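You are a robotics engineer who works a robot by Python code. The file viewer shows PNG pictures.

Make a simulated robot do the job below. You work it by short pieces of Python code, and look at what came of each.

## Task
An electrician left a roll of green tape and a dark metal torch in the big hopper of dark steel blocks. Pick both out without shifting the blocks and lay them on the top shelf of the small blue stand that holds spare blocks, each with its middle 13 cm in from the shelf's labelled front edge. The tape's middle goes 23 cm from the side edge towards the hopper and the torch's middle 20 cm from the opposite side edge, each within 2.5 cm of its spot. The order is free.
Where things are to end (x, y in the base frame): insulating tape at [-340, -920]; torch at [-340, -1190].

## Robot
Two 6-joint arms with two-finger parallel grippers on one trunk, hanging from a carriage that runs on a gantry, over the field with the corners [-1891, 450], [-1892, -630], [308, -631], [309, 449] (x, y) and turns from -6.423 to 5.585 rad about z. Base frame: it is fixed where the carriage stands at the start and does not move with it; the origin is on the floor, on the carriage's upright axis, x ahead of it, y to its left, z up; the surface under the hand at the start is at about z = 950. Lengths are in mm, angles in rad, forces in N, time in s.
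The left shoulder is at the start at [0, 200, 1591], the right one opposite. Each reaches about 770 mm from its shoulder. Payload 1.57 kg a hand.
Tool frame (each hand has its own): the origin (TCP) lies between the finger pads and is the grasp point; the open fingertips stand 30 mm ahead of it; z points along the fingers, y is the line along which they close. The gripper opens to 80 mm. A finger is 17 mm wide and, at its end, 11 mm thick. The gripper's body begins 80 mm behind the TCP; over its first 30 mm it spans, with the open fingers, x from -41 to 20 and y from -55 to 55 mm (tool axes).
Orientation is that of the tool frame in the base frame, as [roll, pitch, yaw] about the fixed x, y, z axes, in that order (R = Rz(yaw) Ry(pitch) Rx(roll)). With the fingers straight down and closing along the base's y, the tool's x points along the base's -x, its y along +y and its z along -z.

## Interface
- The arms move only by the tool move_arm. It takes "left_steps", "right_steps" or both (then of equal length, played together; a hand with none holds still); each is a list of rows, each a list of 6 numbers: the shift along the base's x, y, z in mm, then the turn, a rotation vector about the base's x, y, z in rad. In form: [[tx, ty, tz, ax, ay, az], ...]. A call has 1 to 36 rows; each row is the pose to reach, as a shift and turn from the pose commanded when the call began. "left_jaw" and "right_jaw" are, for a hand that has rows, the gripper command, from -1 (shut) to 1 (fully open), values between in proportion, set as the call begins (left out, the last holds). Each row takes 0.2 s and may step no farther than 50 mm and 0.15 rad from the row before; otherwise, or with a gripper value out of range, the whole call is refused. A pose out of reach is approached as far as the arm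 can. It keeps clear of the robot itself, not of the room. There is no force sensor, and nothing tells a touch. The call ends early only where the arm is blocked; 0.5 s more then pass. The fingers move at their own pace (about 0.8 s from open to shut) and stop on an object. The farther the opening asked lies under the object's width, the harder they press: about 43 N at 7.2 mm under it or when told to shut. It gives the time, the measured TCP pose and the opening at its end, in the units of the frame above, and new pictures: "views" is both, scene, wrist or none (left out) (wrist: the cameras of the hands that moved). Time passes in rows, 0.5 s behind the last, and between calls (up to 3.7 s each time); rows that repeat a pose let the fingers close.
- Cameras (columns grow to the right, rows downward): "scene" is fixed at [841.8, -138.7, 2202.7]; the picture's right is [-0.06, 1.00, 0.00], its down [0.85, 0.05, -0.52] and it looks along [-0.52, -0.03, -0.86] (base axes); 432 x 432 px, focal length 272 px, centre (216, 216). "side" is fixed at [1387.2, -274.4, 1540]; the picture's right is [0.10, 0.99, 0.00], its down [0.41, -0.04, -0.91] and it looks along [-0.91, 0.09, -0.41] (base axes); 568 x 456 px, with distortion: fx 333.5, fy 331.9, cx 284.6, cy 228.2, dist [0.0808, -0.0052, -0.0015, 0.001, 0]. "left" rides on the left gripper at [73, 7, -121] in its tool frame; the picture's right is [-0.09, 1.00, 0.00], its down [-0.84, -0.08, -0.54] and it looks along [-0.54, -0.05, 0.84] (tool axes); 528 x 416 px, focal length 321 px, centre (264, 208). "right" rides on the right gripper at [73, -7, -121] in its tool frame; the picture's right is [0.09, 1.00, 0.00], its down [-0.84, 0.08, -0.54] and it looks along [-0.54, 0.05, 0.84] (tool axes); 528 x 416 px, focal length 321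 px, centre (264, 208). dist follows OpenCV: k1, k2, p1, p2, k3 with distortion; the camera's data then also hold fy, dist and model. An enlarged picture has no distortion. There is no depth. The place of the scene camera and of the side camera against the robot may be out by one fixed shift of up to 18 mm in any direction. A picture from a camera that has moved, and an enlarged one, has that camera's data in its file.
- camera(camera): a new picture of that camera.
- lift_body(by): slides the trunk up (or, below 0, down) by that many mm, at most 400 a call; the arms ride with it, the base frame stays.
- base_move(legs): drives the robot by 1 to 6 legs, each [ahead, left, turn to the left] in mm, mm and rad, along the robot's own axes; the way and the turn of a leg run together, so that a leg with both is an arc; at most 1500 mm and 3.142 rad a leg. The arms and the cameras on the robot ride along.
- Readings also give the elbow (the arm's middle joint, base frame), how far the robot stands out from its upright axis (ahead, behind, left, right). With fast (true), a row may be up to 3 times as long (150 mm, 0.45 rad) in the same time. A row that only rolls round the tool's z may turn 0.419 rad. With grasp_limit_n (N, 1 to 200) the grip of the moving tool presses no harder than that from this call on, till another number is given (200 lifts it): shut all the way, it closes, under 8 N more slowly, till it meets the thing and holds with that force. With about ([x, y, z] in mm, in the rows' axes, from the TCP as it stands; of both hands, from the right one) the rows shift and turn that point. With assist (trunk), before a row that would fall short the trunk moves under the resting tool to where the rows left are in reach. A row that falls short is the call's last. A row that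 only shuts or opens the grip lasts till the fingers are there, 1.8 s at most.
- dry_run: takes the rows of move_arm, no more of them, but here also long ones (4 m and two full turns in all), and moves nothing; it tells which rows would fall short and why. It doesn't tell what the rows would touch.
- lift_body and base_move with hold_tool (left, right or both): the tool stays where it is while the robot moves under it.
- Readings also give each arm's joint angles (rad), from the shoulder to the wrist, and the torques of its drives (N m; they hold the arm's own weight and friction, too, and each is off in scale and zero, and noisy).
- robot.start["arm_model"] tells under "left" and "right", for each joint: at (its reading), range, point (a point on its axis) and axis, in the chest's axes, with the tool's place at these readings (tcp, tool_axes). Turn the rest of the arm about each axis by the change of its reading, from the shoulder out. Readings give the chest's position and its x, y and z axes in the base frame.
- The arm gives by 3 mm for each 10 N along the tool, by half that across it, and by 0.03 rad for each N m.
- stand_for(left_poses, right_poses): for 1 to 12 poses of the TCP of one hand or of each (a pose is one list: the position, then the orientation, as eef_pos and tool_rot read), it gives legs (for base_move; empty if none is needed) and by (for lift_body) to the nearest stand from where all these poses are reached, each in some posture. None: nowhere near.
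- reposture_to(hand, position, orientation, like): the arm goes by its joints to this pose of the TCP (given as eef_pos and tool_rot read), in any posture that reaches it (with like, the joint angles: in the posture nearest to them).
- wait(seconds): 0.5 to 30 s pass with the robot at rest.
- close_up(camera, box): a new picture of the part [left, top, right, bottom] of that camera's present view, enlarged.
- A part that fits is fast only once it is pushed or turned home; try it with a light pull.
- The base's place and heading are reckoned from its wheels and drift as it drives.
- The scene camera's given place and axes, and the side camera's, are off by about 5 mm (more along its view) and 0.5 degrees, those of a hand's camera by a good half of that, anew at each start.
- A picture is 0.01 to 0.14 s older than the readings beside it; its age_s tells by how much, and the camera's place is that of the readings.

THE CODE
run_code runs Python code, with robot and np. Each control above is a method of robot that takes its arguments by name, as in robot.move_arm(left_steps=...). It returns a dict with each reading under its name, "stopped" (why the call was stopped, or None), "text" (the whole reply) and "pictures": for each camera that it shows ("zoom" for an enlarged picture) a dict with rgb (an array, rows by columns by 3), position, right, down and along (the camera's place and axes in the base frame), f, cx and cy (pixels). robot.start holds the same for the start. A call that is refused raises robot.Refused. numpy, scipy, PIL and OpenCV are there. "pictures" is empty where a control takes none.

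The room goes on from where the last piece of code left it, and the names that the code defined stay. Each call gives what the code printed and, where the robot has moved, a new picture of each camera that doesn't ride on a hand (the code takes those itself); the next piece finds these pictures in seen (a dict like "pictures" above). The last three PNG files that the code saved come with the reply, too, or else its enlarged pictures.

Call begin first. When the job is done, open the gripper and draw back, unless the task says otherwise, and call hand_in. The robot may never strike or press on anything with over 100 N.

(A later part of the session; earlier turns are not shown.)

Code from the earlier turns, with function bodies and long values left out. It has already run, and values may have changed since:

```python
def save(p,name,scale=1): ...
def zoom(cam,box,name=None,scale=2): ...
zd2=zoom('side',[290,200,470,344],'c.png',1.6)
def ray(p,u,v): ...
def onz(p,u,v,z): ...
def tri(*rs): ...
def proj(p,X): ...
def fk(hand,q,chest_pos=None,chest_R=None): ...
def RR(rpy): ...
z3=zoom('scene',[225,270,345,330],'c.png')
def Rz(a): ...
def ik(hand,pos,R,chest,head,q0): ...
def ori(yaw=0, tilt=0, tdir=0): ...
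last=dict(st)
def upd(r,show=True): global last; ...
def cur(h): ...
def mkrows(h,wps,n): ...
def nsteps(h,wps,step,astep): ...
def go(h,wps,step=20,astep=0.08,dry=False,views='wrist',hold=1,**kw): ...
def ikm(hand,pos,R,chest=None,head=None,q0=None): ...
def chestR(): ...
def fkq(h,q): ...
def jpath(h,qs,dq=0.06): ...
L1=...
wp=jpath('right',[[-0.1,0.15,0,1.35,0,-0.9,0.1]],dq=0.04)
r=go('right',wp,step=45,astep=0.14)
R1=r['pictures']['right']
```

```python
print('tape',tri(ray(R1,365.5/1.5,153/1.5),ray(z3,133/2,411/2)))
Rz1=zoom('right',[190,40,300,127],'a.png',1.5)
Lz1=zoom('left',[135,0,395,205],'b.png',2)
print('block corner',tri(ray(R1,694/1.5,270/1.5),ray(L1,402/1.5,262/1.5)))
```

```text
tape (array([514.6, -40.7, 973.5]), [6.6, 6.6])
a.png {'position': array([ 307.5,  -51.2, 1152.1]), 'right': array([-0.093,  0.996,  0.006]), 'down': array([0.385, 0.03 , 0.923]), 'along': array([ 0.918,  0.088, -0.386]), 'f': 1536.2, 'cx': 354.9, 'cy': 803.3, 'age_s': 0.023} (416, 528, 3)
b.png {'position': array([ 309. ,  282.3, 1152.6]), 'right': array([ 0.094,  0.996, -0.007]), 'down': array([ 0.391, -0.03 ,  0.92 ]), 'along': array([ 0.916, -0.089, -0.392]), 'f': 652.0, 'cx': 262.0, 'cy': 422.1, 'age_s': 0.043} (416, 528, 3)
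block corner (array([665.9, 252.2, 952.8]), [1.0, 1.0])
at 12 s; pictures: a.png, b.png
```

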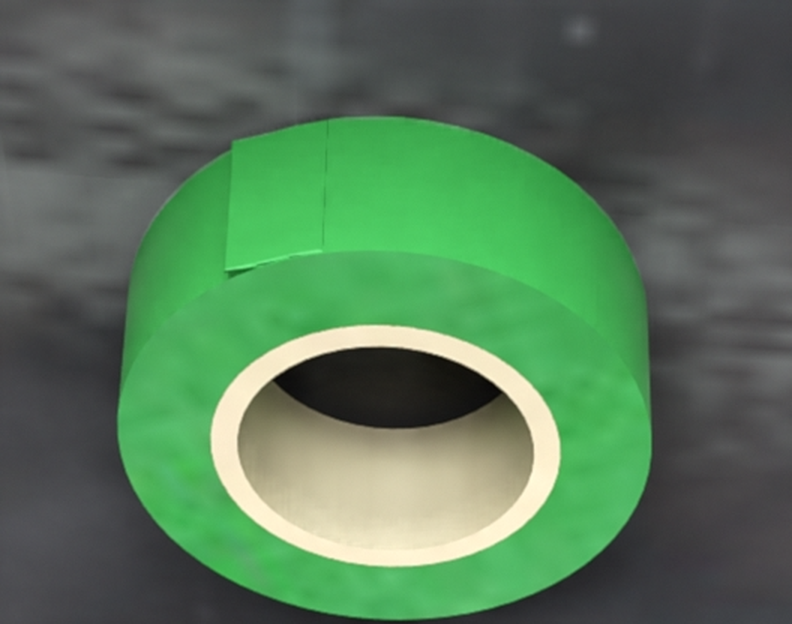

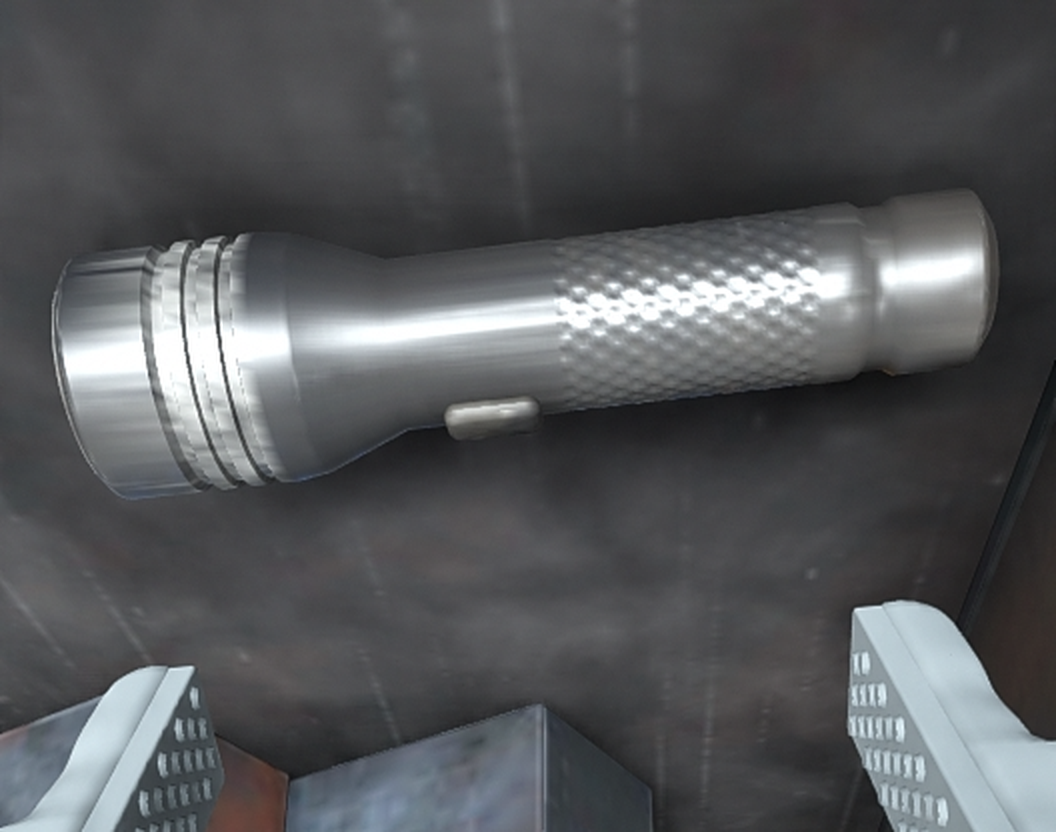

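```python
print('top block',tri(ray(z3,388/2,641/2),ray(zd2,522/1.6,325/1.6)),tri(ray(z3,528/2,650/2),ray(zd2,657/1.6,319/1.6)))
def go2(wl,wr,step=20,astep=0.08,dry=False,views='wrist',hold=1,**kw):
    n=np.maximum(nsteps('left',wl,step,astep),nsteps('right',wr,step,astep))
    a=mkrows('left',wl,n); b=mkrows('right',wr,n); a+=[a[-1]]*hold; b+=[b[-1]]*hold
    if dry:
        r=robot.dry_run(left_steps=a,right_steps=b); print(r['text']); return r
    return upd(robot.move_arm(left_steps=a,right_steps=b,views=views,**kw))
wl=[([350,272,1090],ori(0,0.6))]; wr=[([365,-42,1090],ori(0,0.6))]
print(ikm('left',*wl[0]),ikm('right',*wr[0]))
r=go2(wl,wr,dry=True)
if 'every row' in r['text']:
    go2(wl,wr,views='none')
    upd(robot.base_move(legs=[[146,0,0]]))
    L2=robot.camera(camera='left')['pictures']['left']; save(L2,'l.png',1.5)
    R2=robot.camera(camera='right')['pictures']['right']; save(R2,'r.png',1.5)
```

```text
top block (array([ 657.1,   87.1, 1087.9]), [5.1, 5.1]) (array([ 657.1,  161.2, 1087.3]), [5.1, 5.1])
(array([-0.182, -0.137,  0.   ,  1.663, -0.131, -0.937,  0.233]), 0.0) (array([-0.185, -0.082,  0.   ,  1.607, -0.126, -0.936,  0.224]), 0.0)
every row is in reach
t 14.1 stopped None
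left [350.6, 273.4, 1090.1] [3.135, 0.598, 3.14] w 80.1 q [-0.187, -0.136, 0.0, 1.662, -0.134, -0.939, 0.232] elb [-5.9, 314.7, 1319.6]
right [365.0, -45.4, 1090.0] [-3.139, 0.598, -3.14] w 79.9 q [-0.171, -0.089, 0.0, 1.616, -0.122, -0.939, 0.213] elb [9.7, -79.9, 1321.1]
base [3.8, 116.5, -0.005] chest [1.0, 114.3, 1624.4] [-623.0, 13.0]
t 15.7 stopped None
left [496.4, 273.0, 1089.6] [3.136, 0.6, 3.134] w 80.1 q [-0.185, -0.136, 0.0, 1.66, -0.134, -0.937, 0.23] elb [140.7, 314.0, 1319.6]
right [509.1, -45.3, 1090.5] [-3.139, 0.598, 3.141] w 79.9 q [-0.171, -0.089, 0.0, 1.616, -0.122, -0.941, 0.213] elb [156.7, -80.9, 1318.4]
base [148.0, 112.3, 0.001] chest [146.8, 114.6, 1625.6] [-624.0, 12.0]
at 16 s; pictures: scene, side, l.png, r.png
```

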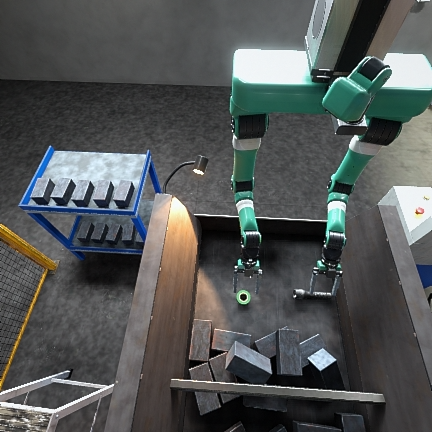

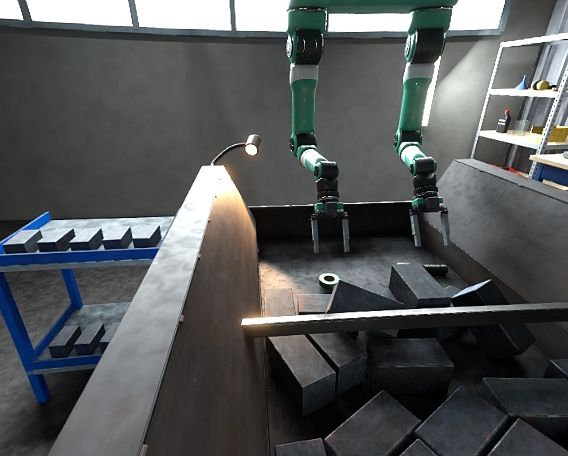

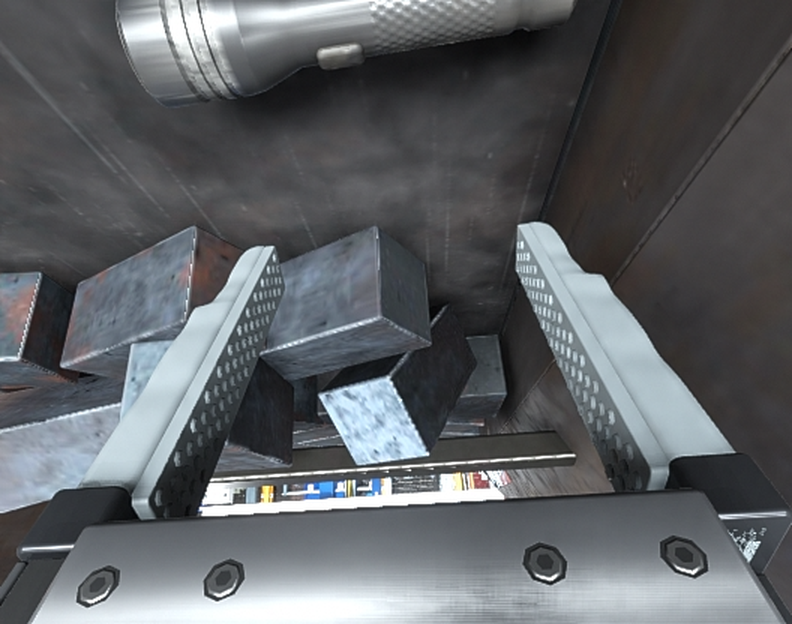

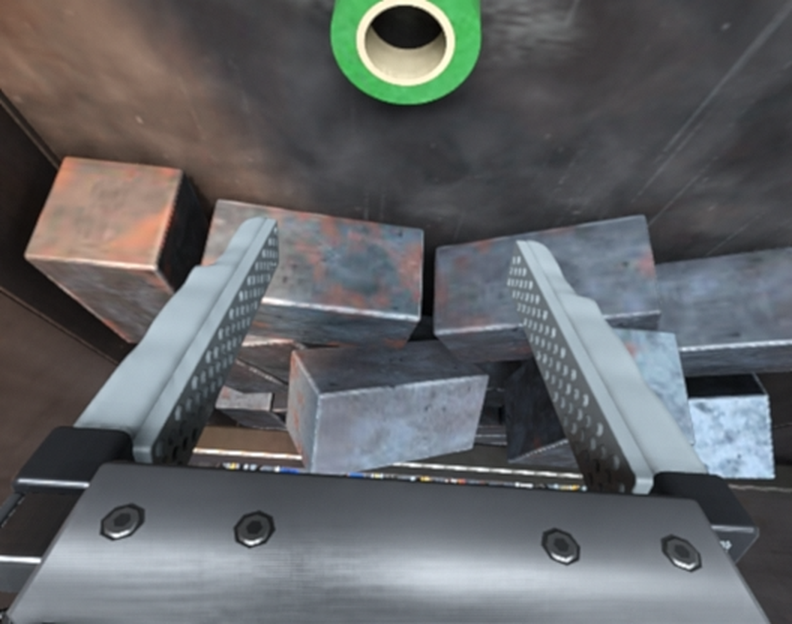

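```python
def circ(P):
    P=np.array(P)[:,:2];A=np.c_[2*P,np.ones(len(P))];s=np.linalg.lstsq(A,(P**2).sum(1),rcond=None)[0]
    return s[:2],np.sqrt(s[2]+s[0]**2+s[1]**2)
for z in (968,972,976,980):
    a=circ([onz(Rz1,u/1.5,v/1.5,z) for u,v in ((118,425),(651,447),(385,251),(395,619))])
    b=circ([onz(R2,u/1.5,v/1.5,z) for u,v in ((331,33),(481,37),(406,104),(352,84),(460,87))])
    print(z,a,b)
print('tape bottom near edge',[onz(Rz1,385/1.5,117/1.5,z) for z in(948,951,954)], 'top near',onz(Rz1,385/1.5,251/1.5,974))
print('button',tri(ray(Lz1,492/2,418/2),ray(L2,339/1.5,56/1.5)))
print('blk',tri(ray(L1,402/1.5,262/1.5),ray(L2,377/1.5,226/1.5)))
print('blk2',tri(ray(R2,645/1.5,215/1.5),ray(L2,196/1.5,226/1.5)))
# torch silhouette
def cyl(p,a,b,floor=None):
    o,d1=ray(p,*a);_,d2=ray(p,*b); m=(d1+d2);m/=np.linalg.norm(m); half=np.arccos(d1@d2)/2
    return o,m,np.sin(half)
for nm,a,b in (('head',(150,246),(205,490)),('body',(555,239),(565,411)),('tail',(965,189),(972,358))):
    o,m,s=cyl(Lz1,np.array(a)/2,np.array(b)/2)
    for fl in(951,):
        D=(o[2]-fl)/(s-m[2]); print(nm,o+m*D,'r',s*D)
```

```text
968 (array([521.742, -47.143]), np.float64(30.822868667279536)) (array([524.807, -47.576]), np.float64(31.2037143893228))
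972 (array([517.087, -47.231]), np.float64(30.15317027146912)) (array([521.661, -47.674]), np.float64(30.513366725851114))
976 (array([512.432, -47.319]), np.float64(29.48347187565934)) (array([518.515, -47.772]), np.float64(29.823019062365216))
980 (array([507.777, -47.407]), np.float64(28.81377347984823)) (array([515.368, -47.87 ]), np.float64(29.132671398890487))
tape bottom near edge [array([491.991, -48.684, 948.   ]), array([489.279, -48.721, 951.   ]), array([486.568, -48.758, 954.   ])] top near [484.918 -48.44  974.   ]
button (array([496.3, 255.9, 987.8]), [1.7, 1.7])
blk (array([659.1, 251.8, 957.8]), [1.0, 1.0])
blk2 (array([644.8, 124.8, 953.1]), [0.3, 0.3])
head [495.201 197.317 972.986] r 21.98578211172714
body [497.093 270.072 966.11 ] r 15.110065035550889
tail [492.105 344.34  965.172] r 14.171542751196935
at 16 s; pictures: none, as the robot has not moved
```

```python
wr=[([502,-47.4,1025],ori(0,0.38))]
print(ikm('right',*wr[0]),ikm('right',[512.3,-47.4,985],ori(0,0.3)))
r=go('right',wr,dry=True)
if 'every row' in r['text']:
    r=go('right',wr,step=12,astep=0.04)
    R3=r['pictures']['right']; save(R3,'r.png',1.5)
    zd=zoom('side',[290,220,390,300],'b.png',1.6)
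```

```text
(array([-0.137,  0.072,  0.   ,  1.242, -0.063, -0.938,  0.165]), 0.0) (array([-0.124,  0.261,  0.   ,  0.811, -0.053, -0.775,  0.157]), 0.0)
every row is in reach
t 18.1 stopped None
left [497.9, 271.9, 1089.1] [3.136, 0.6, 3.134] w 80.1 q [-0.185, -0.134, 0.0, 1.66, -0.134, -0.937, 0.23] elb [140.7, 314.0, 1319.6]
right [503.2, -47.8, 1024.9] [-3.14, 0.379, 3.14] w 79.9 q [-0.14, 0.072, 0.0, 1.246, -0.066, -0.944, 0.168] elb [202.0, -79.5, 1325.4]
base [148.7, 115.4, -0.004] chest [150.3, 114.5, 1624.5] [-624.0, 12.0]
b.png {'position': array([1387.2, -274.4, 1540. ]), 'right': array([0.1  , 0.995, 0.   ]), 'down': array([ 0.412, -0.041, -0.91 ]), 'along': array([-0.906,  0.091, -0.414]), 'f': 1884.2, 'cx': -26.5, 'cy': 46.3, 'age_s': 0.031} (453, 568, 3)
at 18 s; pictures: scene, side, r.png, b.png
```

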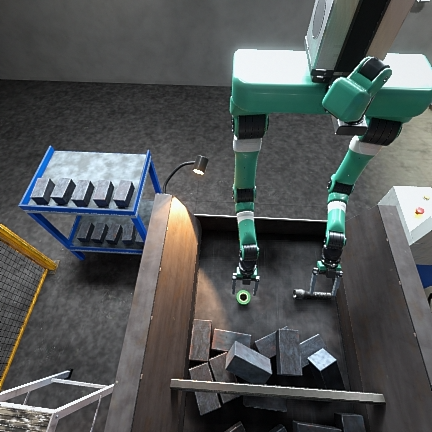

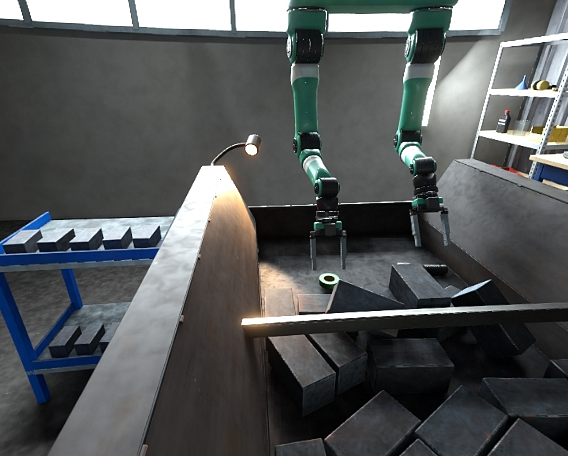

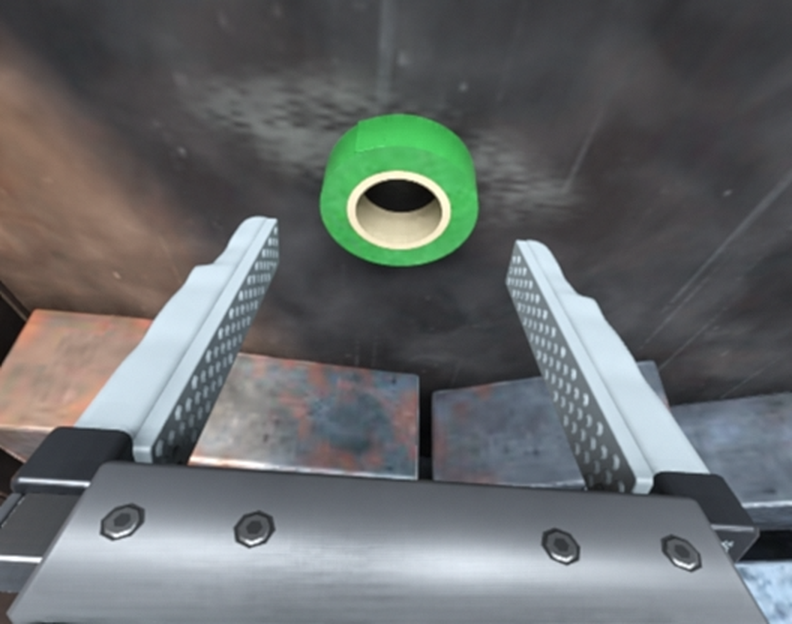

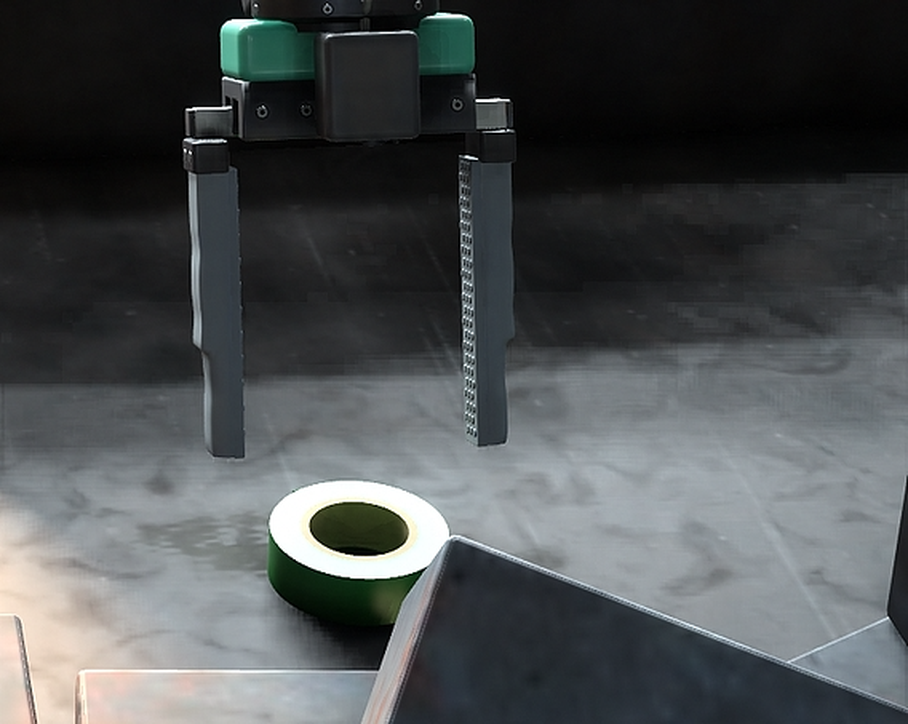

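```python
for z in (968,970,972,974):
    print(z,circ([onz(R3,u/1.5,v/1.5,z) for u,v in ((320,200),(478,208),(400,147),(399,266))]))
p,R=cur('right')
for s in(-1,1):
    for x in (-8.5,8.5): print('tip',proj(R3,p+R@np.array([x,s*40,30]))*1.5,proj(zd,p+R@np.array([x,s*40,30]))*1.6)
wr=[([509,-47.0,1000],ori(0,0.3)),([513,-47.0,986],ori(0,0.28))]
r=go('right',wr,step=7,astep=0.03)
R4=r['pictures']['right']; save(R4,'r.png',1.5)
zd=zoom('side',[290,220,390,300],'b.png',1.6)
zs=zoom('scene',[208,255,280,327],'c.png',1.6)
```

```text
968 (array([522.493, -47.696]), np.float64(30.838193254019753))
970 (array([520.629, -47.791]), np.float64(30.40200947390559))
972 (array([518.765, -47.886]), np.float64(29.965825693795626))
974 (array([516.901, -47.98 ]), np.float64(29.52964191368095))
tip [281.2   267.557] [249.313 448.868]
tip [279.311 222.022] [240.072 440.518]
tip [506.28  285.998] [480.064 437.104]
tip [517.08 242.58] [467.162 429.   ]
t 19.8 stopped None
left [497.9, 271.9, 1089.1] [3.135, 0.599, 3.135] w 80.1 q [-0.187, -0.136, 0.0, 1.66, -0.134, -0.937, 0.232] elb [140.7, 314.0, 1319.6]
right [511.7, -47.1, 984.6] [-3.141, 0.282, 3.141] w 79.9 q [-0.129, 0.267, 0.0, 0.815, -0.051, -0.805, 0.157] elb [260.2, -71.1, 1342.4]
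base [148.7, 115.4, -0.004] chest [150.3, 114.6, 1624.5] [-624.0, 12.0]
b.png {'position': array([1387.2, -274.4, 1540. ]), 'right': array([0.1  , 0.995, 0.   ]), 'down': array([ 0.412, -0.041, -0.91 ]), 'along': array([-0.906,  0.091, -0.414]), 'f': 1884.2, 'cx': -26.5, 'cy': 46.3, 'age_s': 0.018} (453, 568, 3)
c.png {'position': array([ 841.8, -138.7, 2202.7]), 'right': array([-0.056,  0.998,  0.   ]), 'down': array([ 0.854,  0.048, -0.518]), 'along': array([-0.517, -0.029, -0.855]), 'f': 1633.4, 'cx': 48.0, 'cy': -234.0, 'age_s': 0.046} (432, 432, 3)
at 20 s; pictures: scene, side, r.png, b.png, c.png
```

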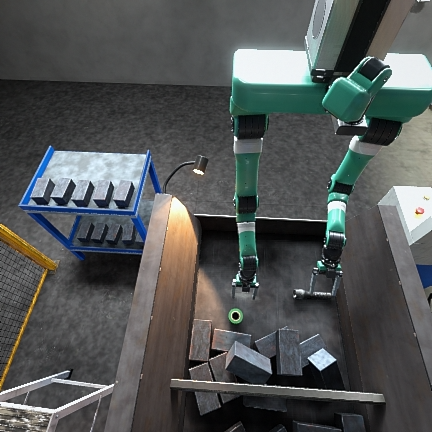

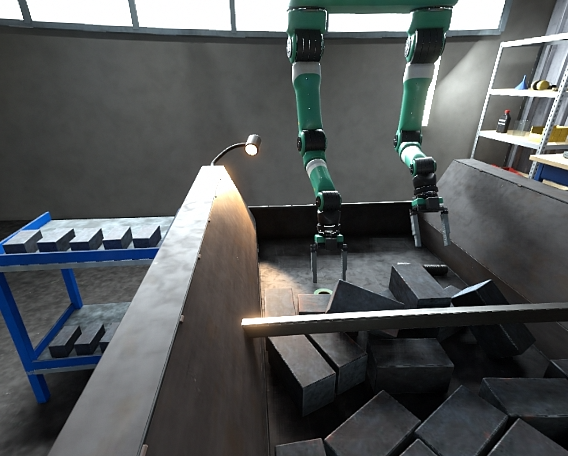

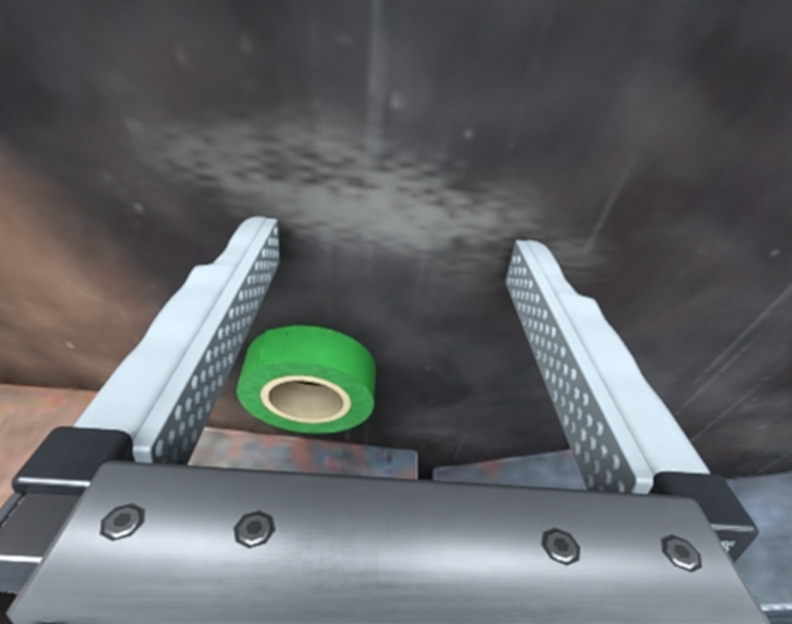

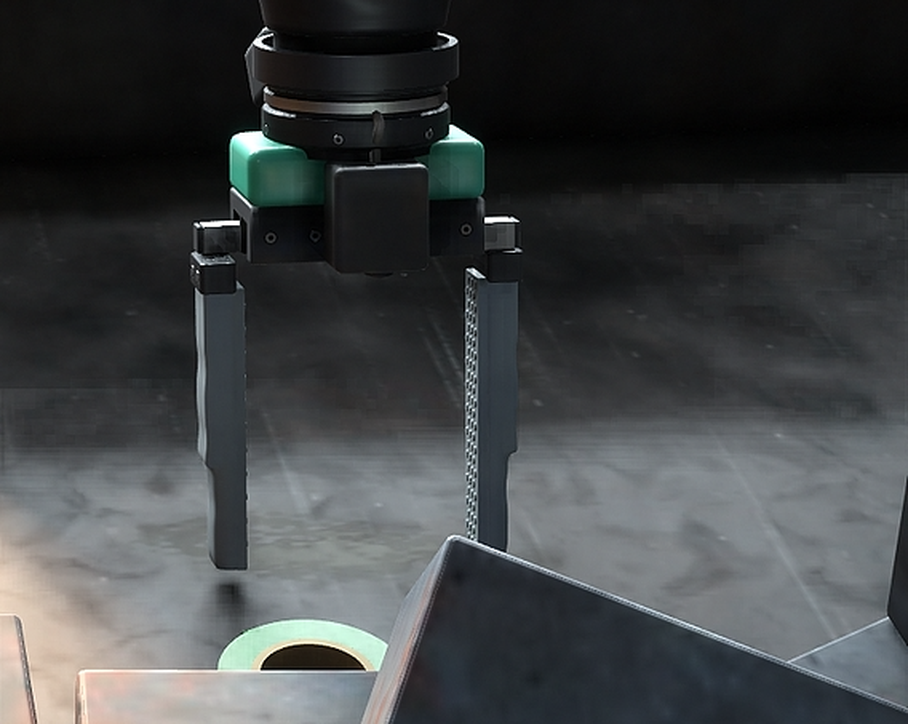

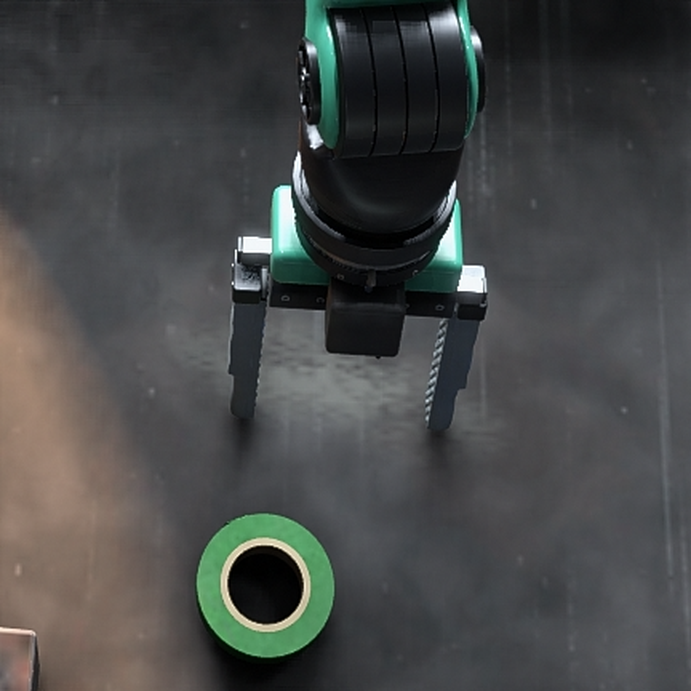

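```python
print('R4',circ([onz(R4,u/1.5,v/1.5,971) for u,v in ((236,388),(375,404),(310,361),(305,432))]))
r=go('right',[([520,-65,1030],ori(0,0.4))],step=12,astep=0.04)
R5=r['pictures']['right']; save(R5,'r.png',1.5)
upd(robot.wait(seconds=1.5),False)
R6=robot.camera(camera='right')['pictures']['right']; save(R6,'r2.png',1.5)
zs=zoom('scene',[185,265,295,375],'c.png',2)
```

```text
R4 (array([596.255, -80.611]), np.float64(30.339964141164693))
t 21.3 stopped None
left [497.9, 271.9, 1089.0] [3.137, 0.599, 3.133] w 80.1 q [-0.185, -0.134, 0.0, 1.66, -0.134, -0.937, 0.23] elb [142.7, 316.0, 1322.4]
right [521.0, -63.6, 1031.0] [3.141, 0.402, 3.141] w 79.9 q [-0.077, 0.108, 0.0, 1.222, -0.037, -0.93, 0.091] elb [214.4, -81.9, 1327.4]
base [148.7, 115.4, -0.004] chest [150.2, 114.5, 1624.5] [-624.0, 12.0]
c.png {'position': array([ 841.8, -138.7, 2202.7]), 'right': array([-0.056,  0.998,  0.   ]), 'down': array([ 0.854,  0.048, -0.518]), 'along': array([-0.517, -0.029, -0.855]), 'f': 1069.1, 'cx': 121.7, 'cy': -192.4, 'age_s': 0.036} (432, 432, 3)
at 23 s; pictures: scene, side, r.png, r2.png, c.png
```

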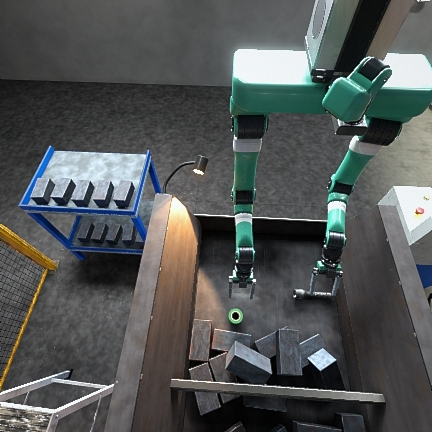

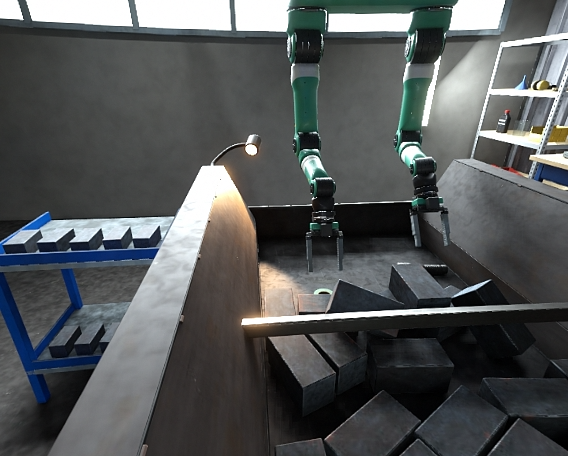

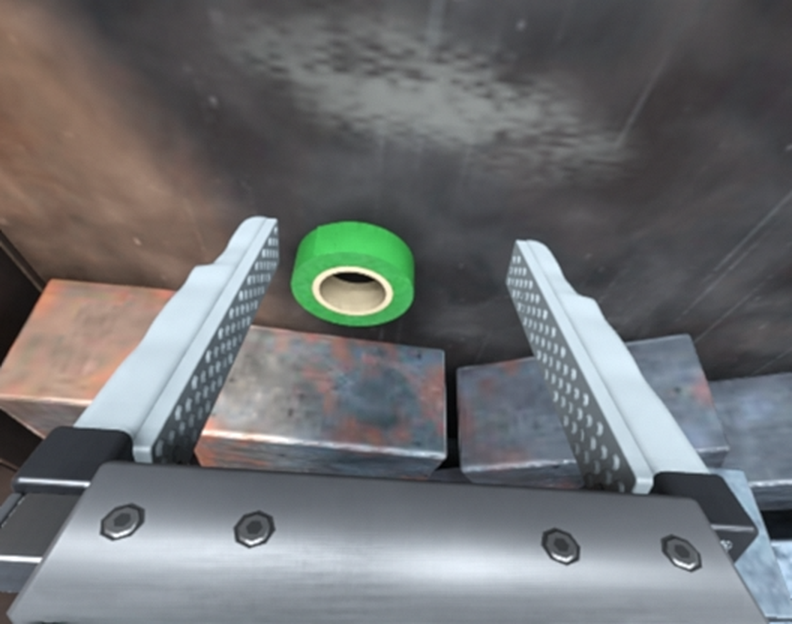

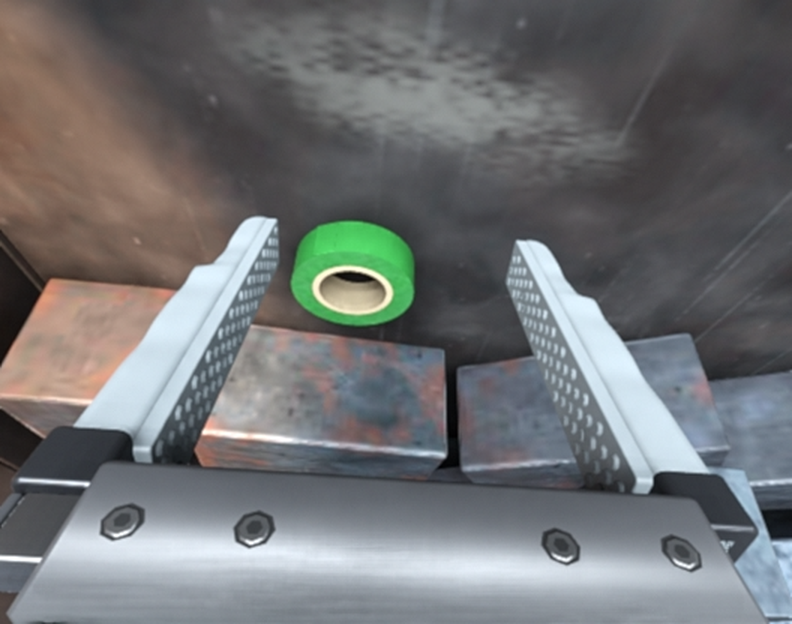

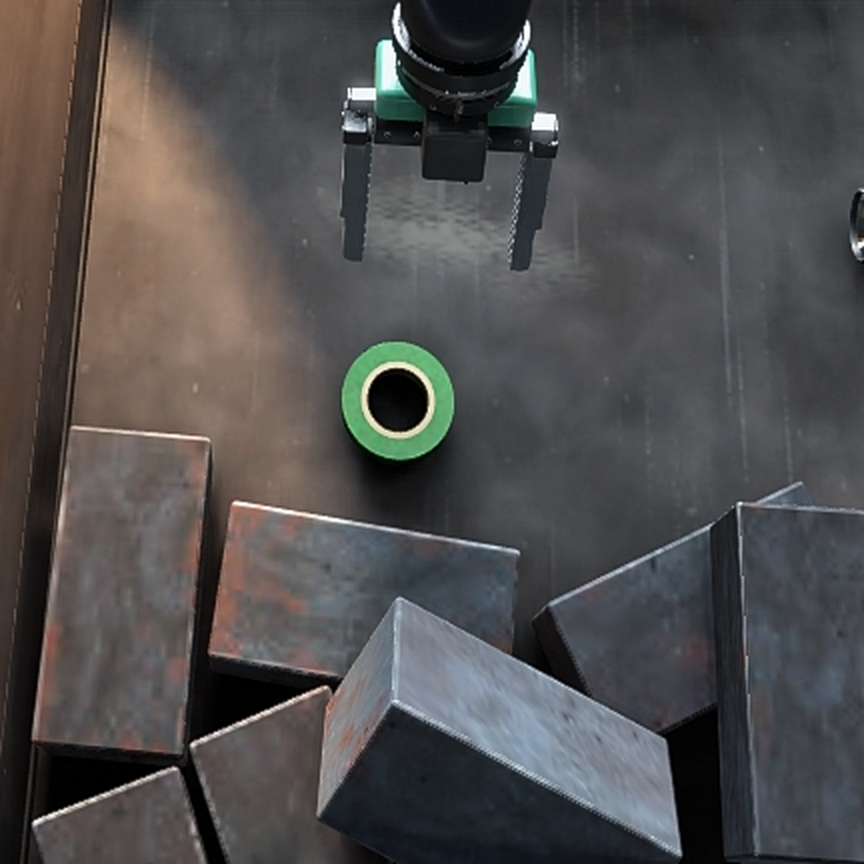

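```python
print('R6',circ([onz(R6,u/1.5,v/1.5,971) for u,v in ((291,280),(414,290),(354,250),(351,326))]))
print('blk edges',onz(zs,235/2,502/2,1022),onz(zs,520/2,550/2,1022),onz(zs,210/2,437/2,1022),onz(R6,444/1.5,350/1.5,951))
r=go('right',[([505,-80.6,1028],ori(0,0.4))],step=12,astep=0.04,views='none')
upd(robot.base_move(legs=[[75,0,0]]))
R7=robot.camera(camera='right')['pictures']['right']; save(R7,'r.png',1.5)
print(ikm('right',[590,-80.6,986],ori(0,0.28)))
```

```text
R6 (array([599.727, -80.314]), np.float64(30.80470401650889))
blk edges [ 662.086 -153.15  1022.   ] [ 676.81    -6.582 1022.   ] [ 631.064 -168.065 1022.   ] [683.737 -20.496 951.   ]
t 23.6 stopped None
left [497.9, 271.9, 1089.1] [3.137, 0.599, 3.133] w 80.1 q [-0.185, -0.134, 0.0, 1.66, -0.134, -0.937, 0.23] elb [140.9, 316.1, 1319.4]
right [503.1, -81.9, 1028.7] [3.139, 0.401, -3.134] w 79.9 q [-0.01, 0.045, 0.0, 1.285, 0.002, -0.93, 0.0] elb [194.1, -84.2, 1325.0]
base [148.7, 115.4, -0.004] chest [150.3, 114.6, 1624.5] [-624.0, 12.0]
t 24.8 stopped None
left [572.3, 271.9, 1089.4] [3.137, 0.599, 3.133] w 80.1 q [-0.185, -0.136, 0.0, 1.66, -0.134, -0.937, 0.23] elb [215.4, 312.4, 1319.6]
right [579.2, -82.4, 1028.5] [3.141, 0.401, -3.134] w 79.9 q [-0.012, 0.047, 0.0, 1.285, 0.0, -0.93, 0.003] elb [270.6, -83.5, 1322.8]
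base [222.6, 113.3, -0.001] chest [224.3, 113.9, 1624.7] [-624.0, 12.0]
(array([-0.018,  0.263,  0.   ,  0.826, -0.006, -0.808,  0.021]), 0.0)
at 25 s; pictures: scene, side, r.png
```

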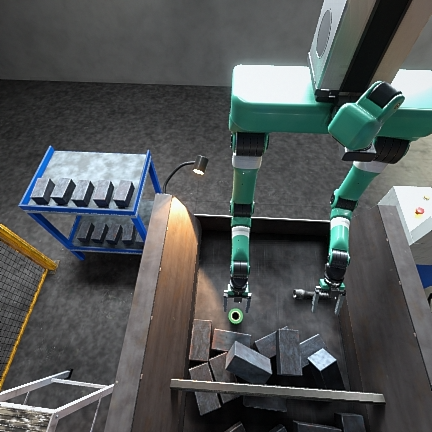

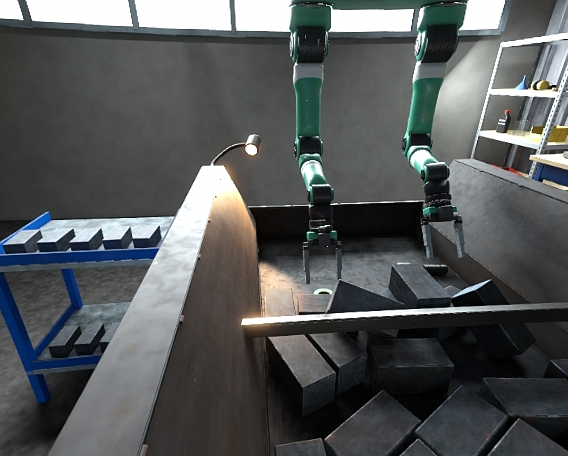

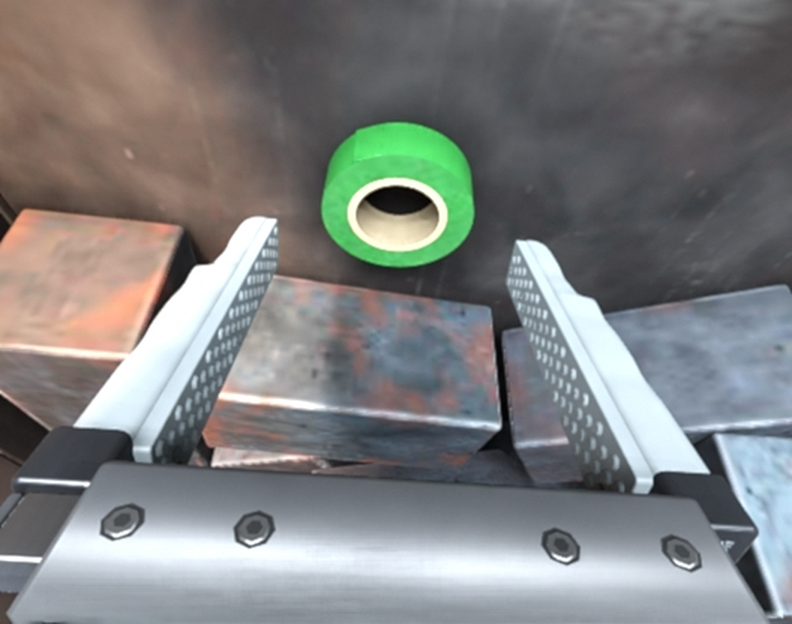

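```python
c,rad=circ([onz(R7,u/1.5,v/1.5,971) for u,v in ((321,205),(474,213),(398,155),(397,267))]); print(c,rad)
wr=[([c[0]-11,c[1],1002],ori(0,0.3)),([c[0]-7,c[1],986.5],ori(0,0.28))]
r=go('right',wr,step=7,astep=0.03)
R8=r['pictures']['right']; save(R8,'r.png',1.5)
zs=zoom('scene',[200,275,272,347],'c.png',1.6)
```

```text
[602.461 -81.378] 30.631885534008777
t 26.9 stopped None
left [572.6, 271.9, 1089.4] [3.136, 0.601, 3.134] w 80.1 q [-0.187, -0.136, 0.0, 1.66, -0.134, -0.937, 0.23] elb [217.6, 318.1, 1320.8]
right [594.0, -81.3, 986.5] [-3.14, 0.282, 3.14] w 79.9 q [-0.019, 0.288, 0.0, 0.789, -0.009, -0.798, 0.021] elb [341.5, -84.1, 1342.6]
base [222.9, 113.3, -0.001] chest [224.6, 113.9, 1624.7] [-624.0, 12.0]
c.png {'position': array([ 841.8, -138.7, 2202.7]), 'right': array([-0.056,  0.998,  0.   ]), 'down': array([ 0.854,  0.048, -0.518]), 'along': array([-0.517, -0.029, -0.855]), 'f': 1633.4, 'cx': 96.0, 'cy': -354.0, 'age_s': 0.028} (432, 432, 3)
at 27 s; pictures: scene, side, r.png, c.png
```

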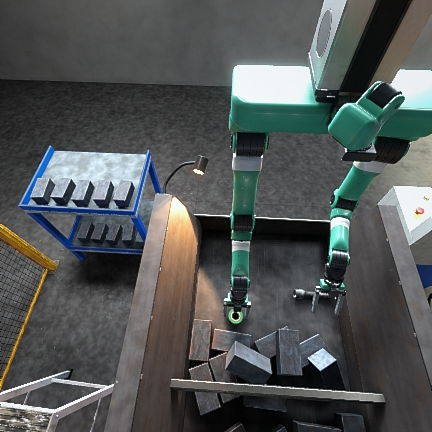

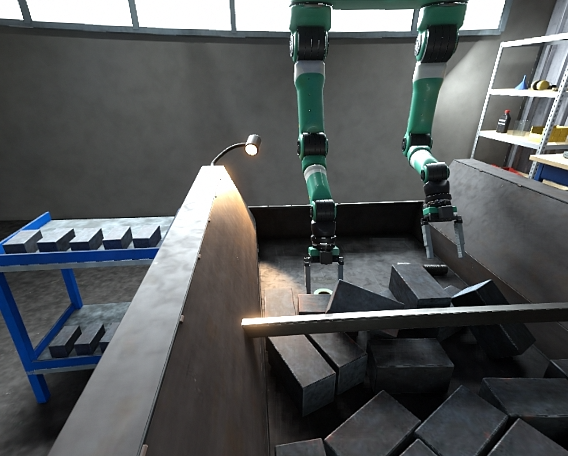

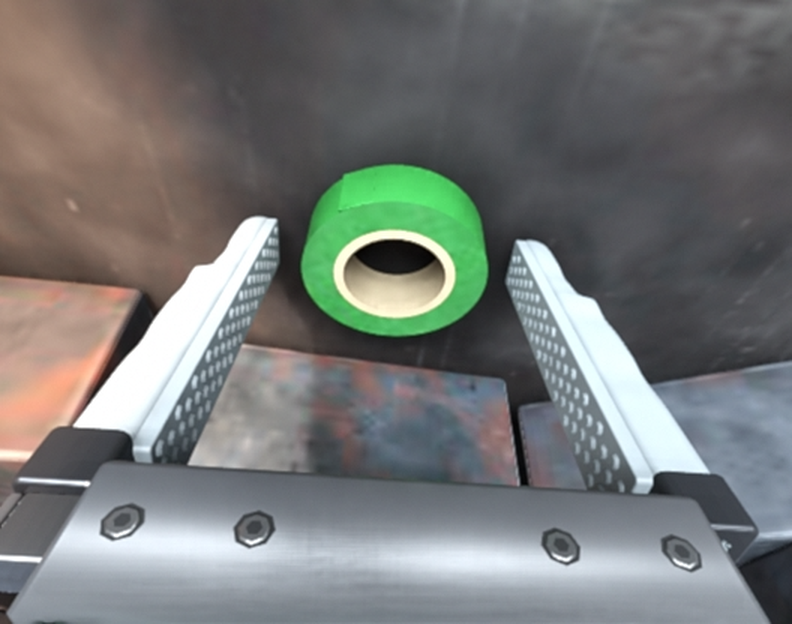

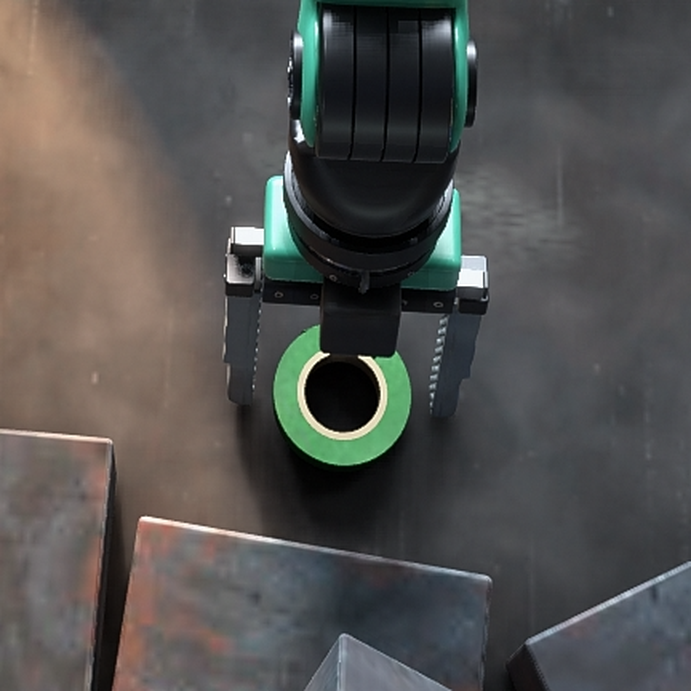

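```python
print(circ([onz(R8,u/1.5,v/1.5,971) for u,v in ((301,263),(488,273),(396,202),(394,336))]))
p,R=cur('right')
r=go('right',[(p+[0,0,-1.5],R)],views='none')
r=upd(robot.move_arm(right_steps=[[0]*6]*7,right_jaw=-1,grasp_limit_n=25,views='wrist'))
tape_grasp=cur('right'); R9=r['pictures']['right']; save(R9,'r.png',1.5)
print(circ([onz(R9,u/1.5,v/1.5,971) for u,v in ((301,263),(488,273),(396,202),(394,336))]))
if 52<last['right_gripper_width']<63:
    p,R=cur('right')
    r=go('right',[(p+[-3,0,15],R),(p+[-25,0,45],ori(0,0.42))],step=10,astep=0.04)
    R10=r['pictures']['right']; save(R10,'r2.png',1.5)
```

```text
(array([602.576, -79.444]), np.float64(30.30252172499235))
t 27.6 stopped None
left [572.7, 271.9, 1089.4] [3.136, 0.601, 3.134] w 80.1 q [-0.187, -0.136, 0.0, 1.66, -0.134, -0.937, 0.23] elb [217.6, 318.1, 1320.8]
right [595.0, -81.6, 984.5] [-3.14, 0.282, 3.14] w 79.9 q [-0.019, 0.297, 0.0, 0.766, -0.01, -0.784, 0.023] elb [341.7, -83.9, 1344.0]
base [222.9, 113.3, -0.001] chest [224.6, 113.9, 1624.7] [-624.0, 12.0]
t 29.7 stopped None
left [572.7, 271.9, 1089.4] [3.136, 0.6, 3.135] w 80.1 q [-0.187, -0.136, 0.0, 1.66, -0.134, -0.937, 0.23] elb [217.6, 318.1, 1320.8]
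right [595.0, -81.7, 984.4] [-3.138, 0.282, 3.14] w 60.7 q [-0.019, 0.298, 0.0, 0.764, -0.01, -0.782, 0.023] elb [341.7, -83.9, 1344.0]
base [222.9, 113.3, -0.001] chest [224.6, 113.9, 1624.7] [-624.0, 12.0]
(array([601.76 , -81.459]), np.float64(29.968489036824067))
t 31.5 stopped None
left [572.7, 271.8, 1089.4] [3.136, 0.6, 3.135] w 80.1 q [-0.185, -0.134, 0.0, 1.66, -0.134, -0.937, 0.23] elb [217.6, 318.1, 1320.8]
right [569.3, -82.1, 1030.0] [3.137, 0.417, 3.139] w 60.7 q [-0.016, 0.005, 0.0, 1.339, -0.002, -0.929, 0.016] elb [259.0, -83.0, 1323.3]
base [222.9, 113.3, -0.001] chest [224.6, 113.9, 1624.7] [-624.0, 12.0]
at 32 s; pictures: scene, side, r.png, r2.png
```

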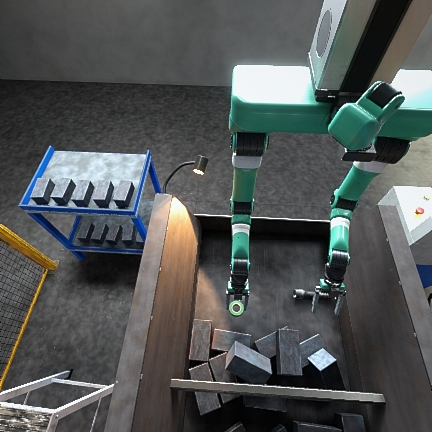

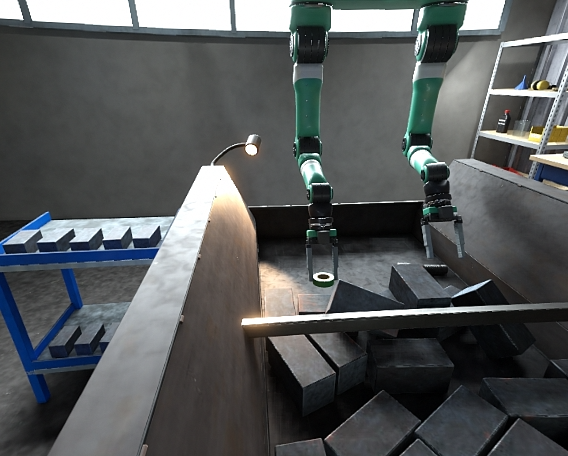

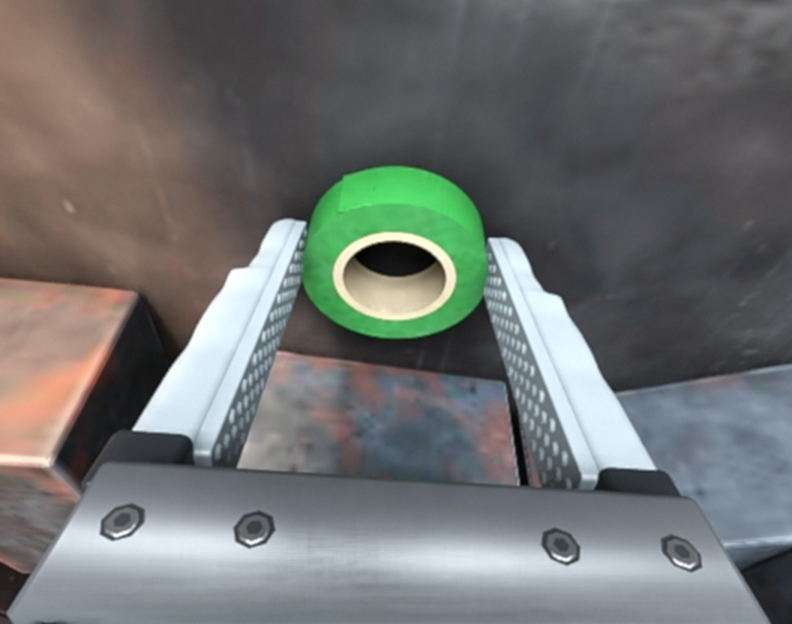

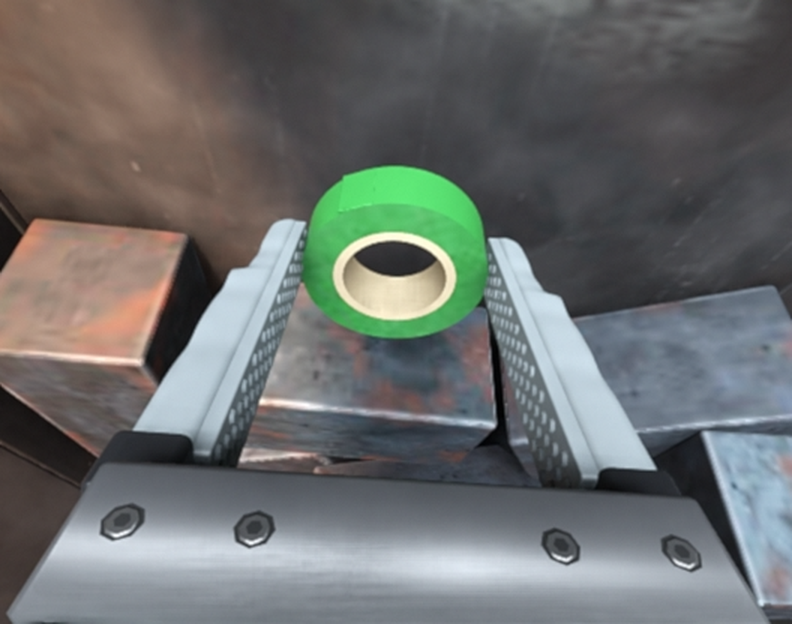

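```python
upd(robot.base_move(legs=[[-70,0,0]]))
wr=[([520,-75,1100],ori(0,0.65)),([550,-70,1200],ori(0,1.0))]
r=go('right',wr,dry=True)
if 'every row' in r['text']: go('right',wr,step=20,astep=0.06,views='none')
wl=[([500,268,1085],ori(np.pi/4,0.6)),([500,268,1080],ori(np.pi/2,0.58))]
for w in wl: print(ikm('left',*w))
print(ikm('left',[490,268,1030],ori(np.pi/2,0.38),q0=[0,.2,0,1,0,-.9,1.6]),ikm('left',[490,268,990],ori(np.pi/2,0.2),q0=[0,.2,0,1,0,-.9,1.6]))
r=go('left',wl,dry=True)
if 'every row' in r['text']:
    r=go('left',wl,astep=0.12)
    L3=r['pictures']['left']; save(L3,'l.png',1.5)
```

```text
t 32.8 stopped None
left [502.6, 271.6, 1089.9] [3.136, 0.601, 3.134] w 80.1 q [-0.187, -0.134, 0.0, 1.66, -0.134, -0.937, 0.23] elb [144.6, 314.7, 1322.7]
right [498.6, -81.4, 1029.7] [3.137, 0.417, 3.139] w 60.7 q [-0.016, 0.005, 0.0, 1.339, -0.003, -0.93, 0.016] elb [184.5, -86.4, 1320.5]
base [153.5, 111.3, 0.001] chest [151.9, 114.7, 1624.8] [-624.0, 12.0]
every row is in reach
t 35.4 stopped None
left [502.2, 271.6, 1089.9] [3.136, 0.601, 3.134] w 80.1 q [-0.187, -0.136, 0.0, 1.66, -0.134, -0.937, 0.23] elb [145.5, 315.7, 1317.7]
right [551.0, -70.3, 1200.9] [3.14, 0.996, 3.138] w 60.7 q [-0.073, -0.199, 0.0, 1.922, -0.091, -0.731, 0.108] elb [121.4, -84.0, 1321.0]
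base [153.1, 111.3, 0.001] chest [151.5, 114.7, 1624.8] [-624.0, 12.0]
(array([-0.207, -0.129,  0.   ,  1.631, -0.146, -0.917,  1.045]), 0.0)
(array([-0.204, -0.115,  0.   ,  1.607, -0.138, -0.926,  1.825]), 0.0)
(array([-0.18 ,  0.009,  0.   ,  1.335, -0.08 , -0.96 ,  1.782]), 2.5) (array([-0.157,  0.21 ,  0.   ,  0.947, -0.038, -0.96 ,  1.746]), 0.1)
every row is in reach
t 38.6 stopped None
left [499.2, 268.8, 1079.7] [-2.564, -0.001, -1.567] w 80.1 q [-0.201, -0.122, 0.0, 1.62, -0.138, -0.934, 1.831] elb [148.9, 317.9, 1319.1]
right [551.0, -70.3, 1200.8] [3.14, 0.996, 3.138] w 60.7 q [-0.073, -0.199, 0.0, 1.922, -0.091, -0.731, 0.108] elb [121.4, -84.0, 1321.0]
base [153.1, 111.3, 0.001] chest [151.5, 114.7, 1624.8] [-624.0, 12.0]
at 39 s; pictures: scene, side, l.png
```

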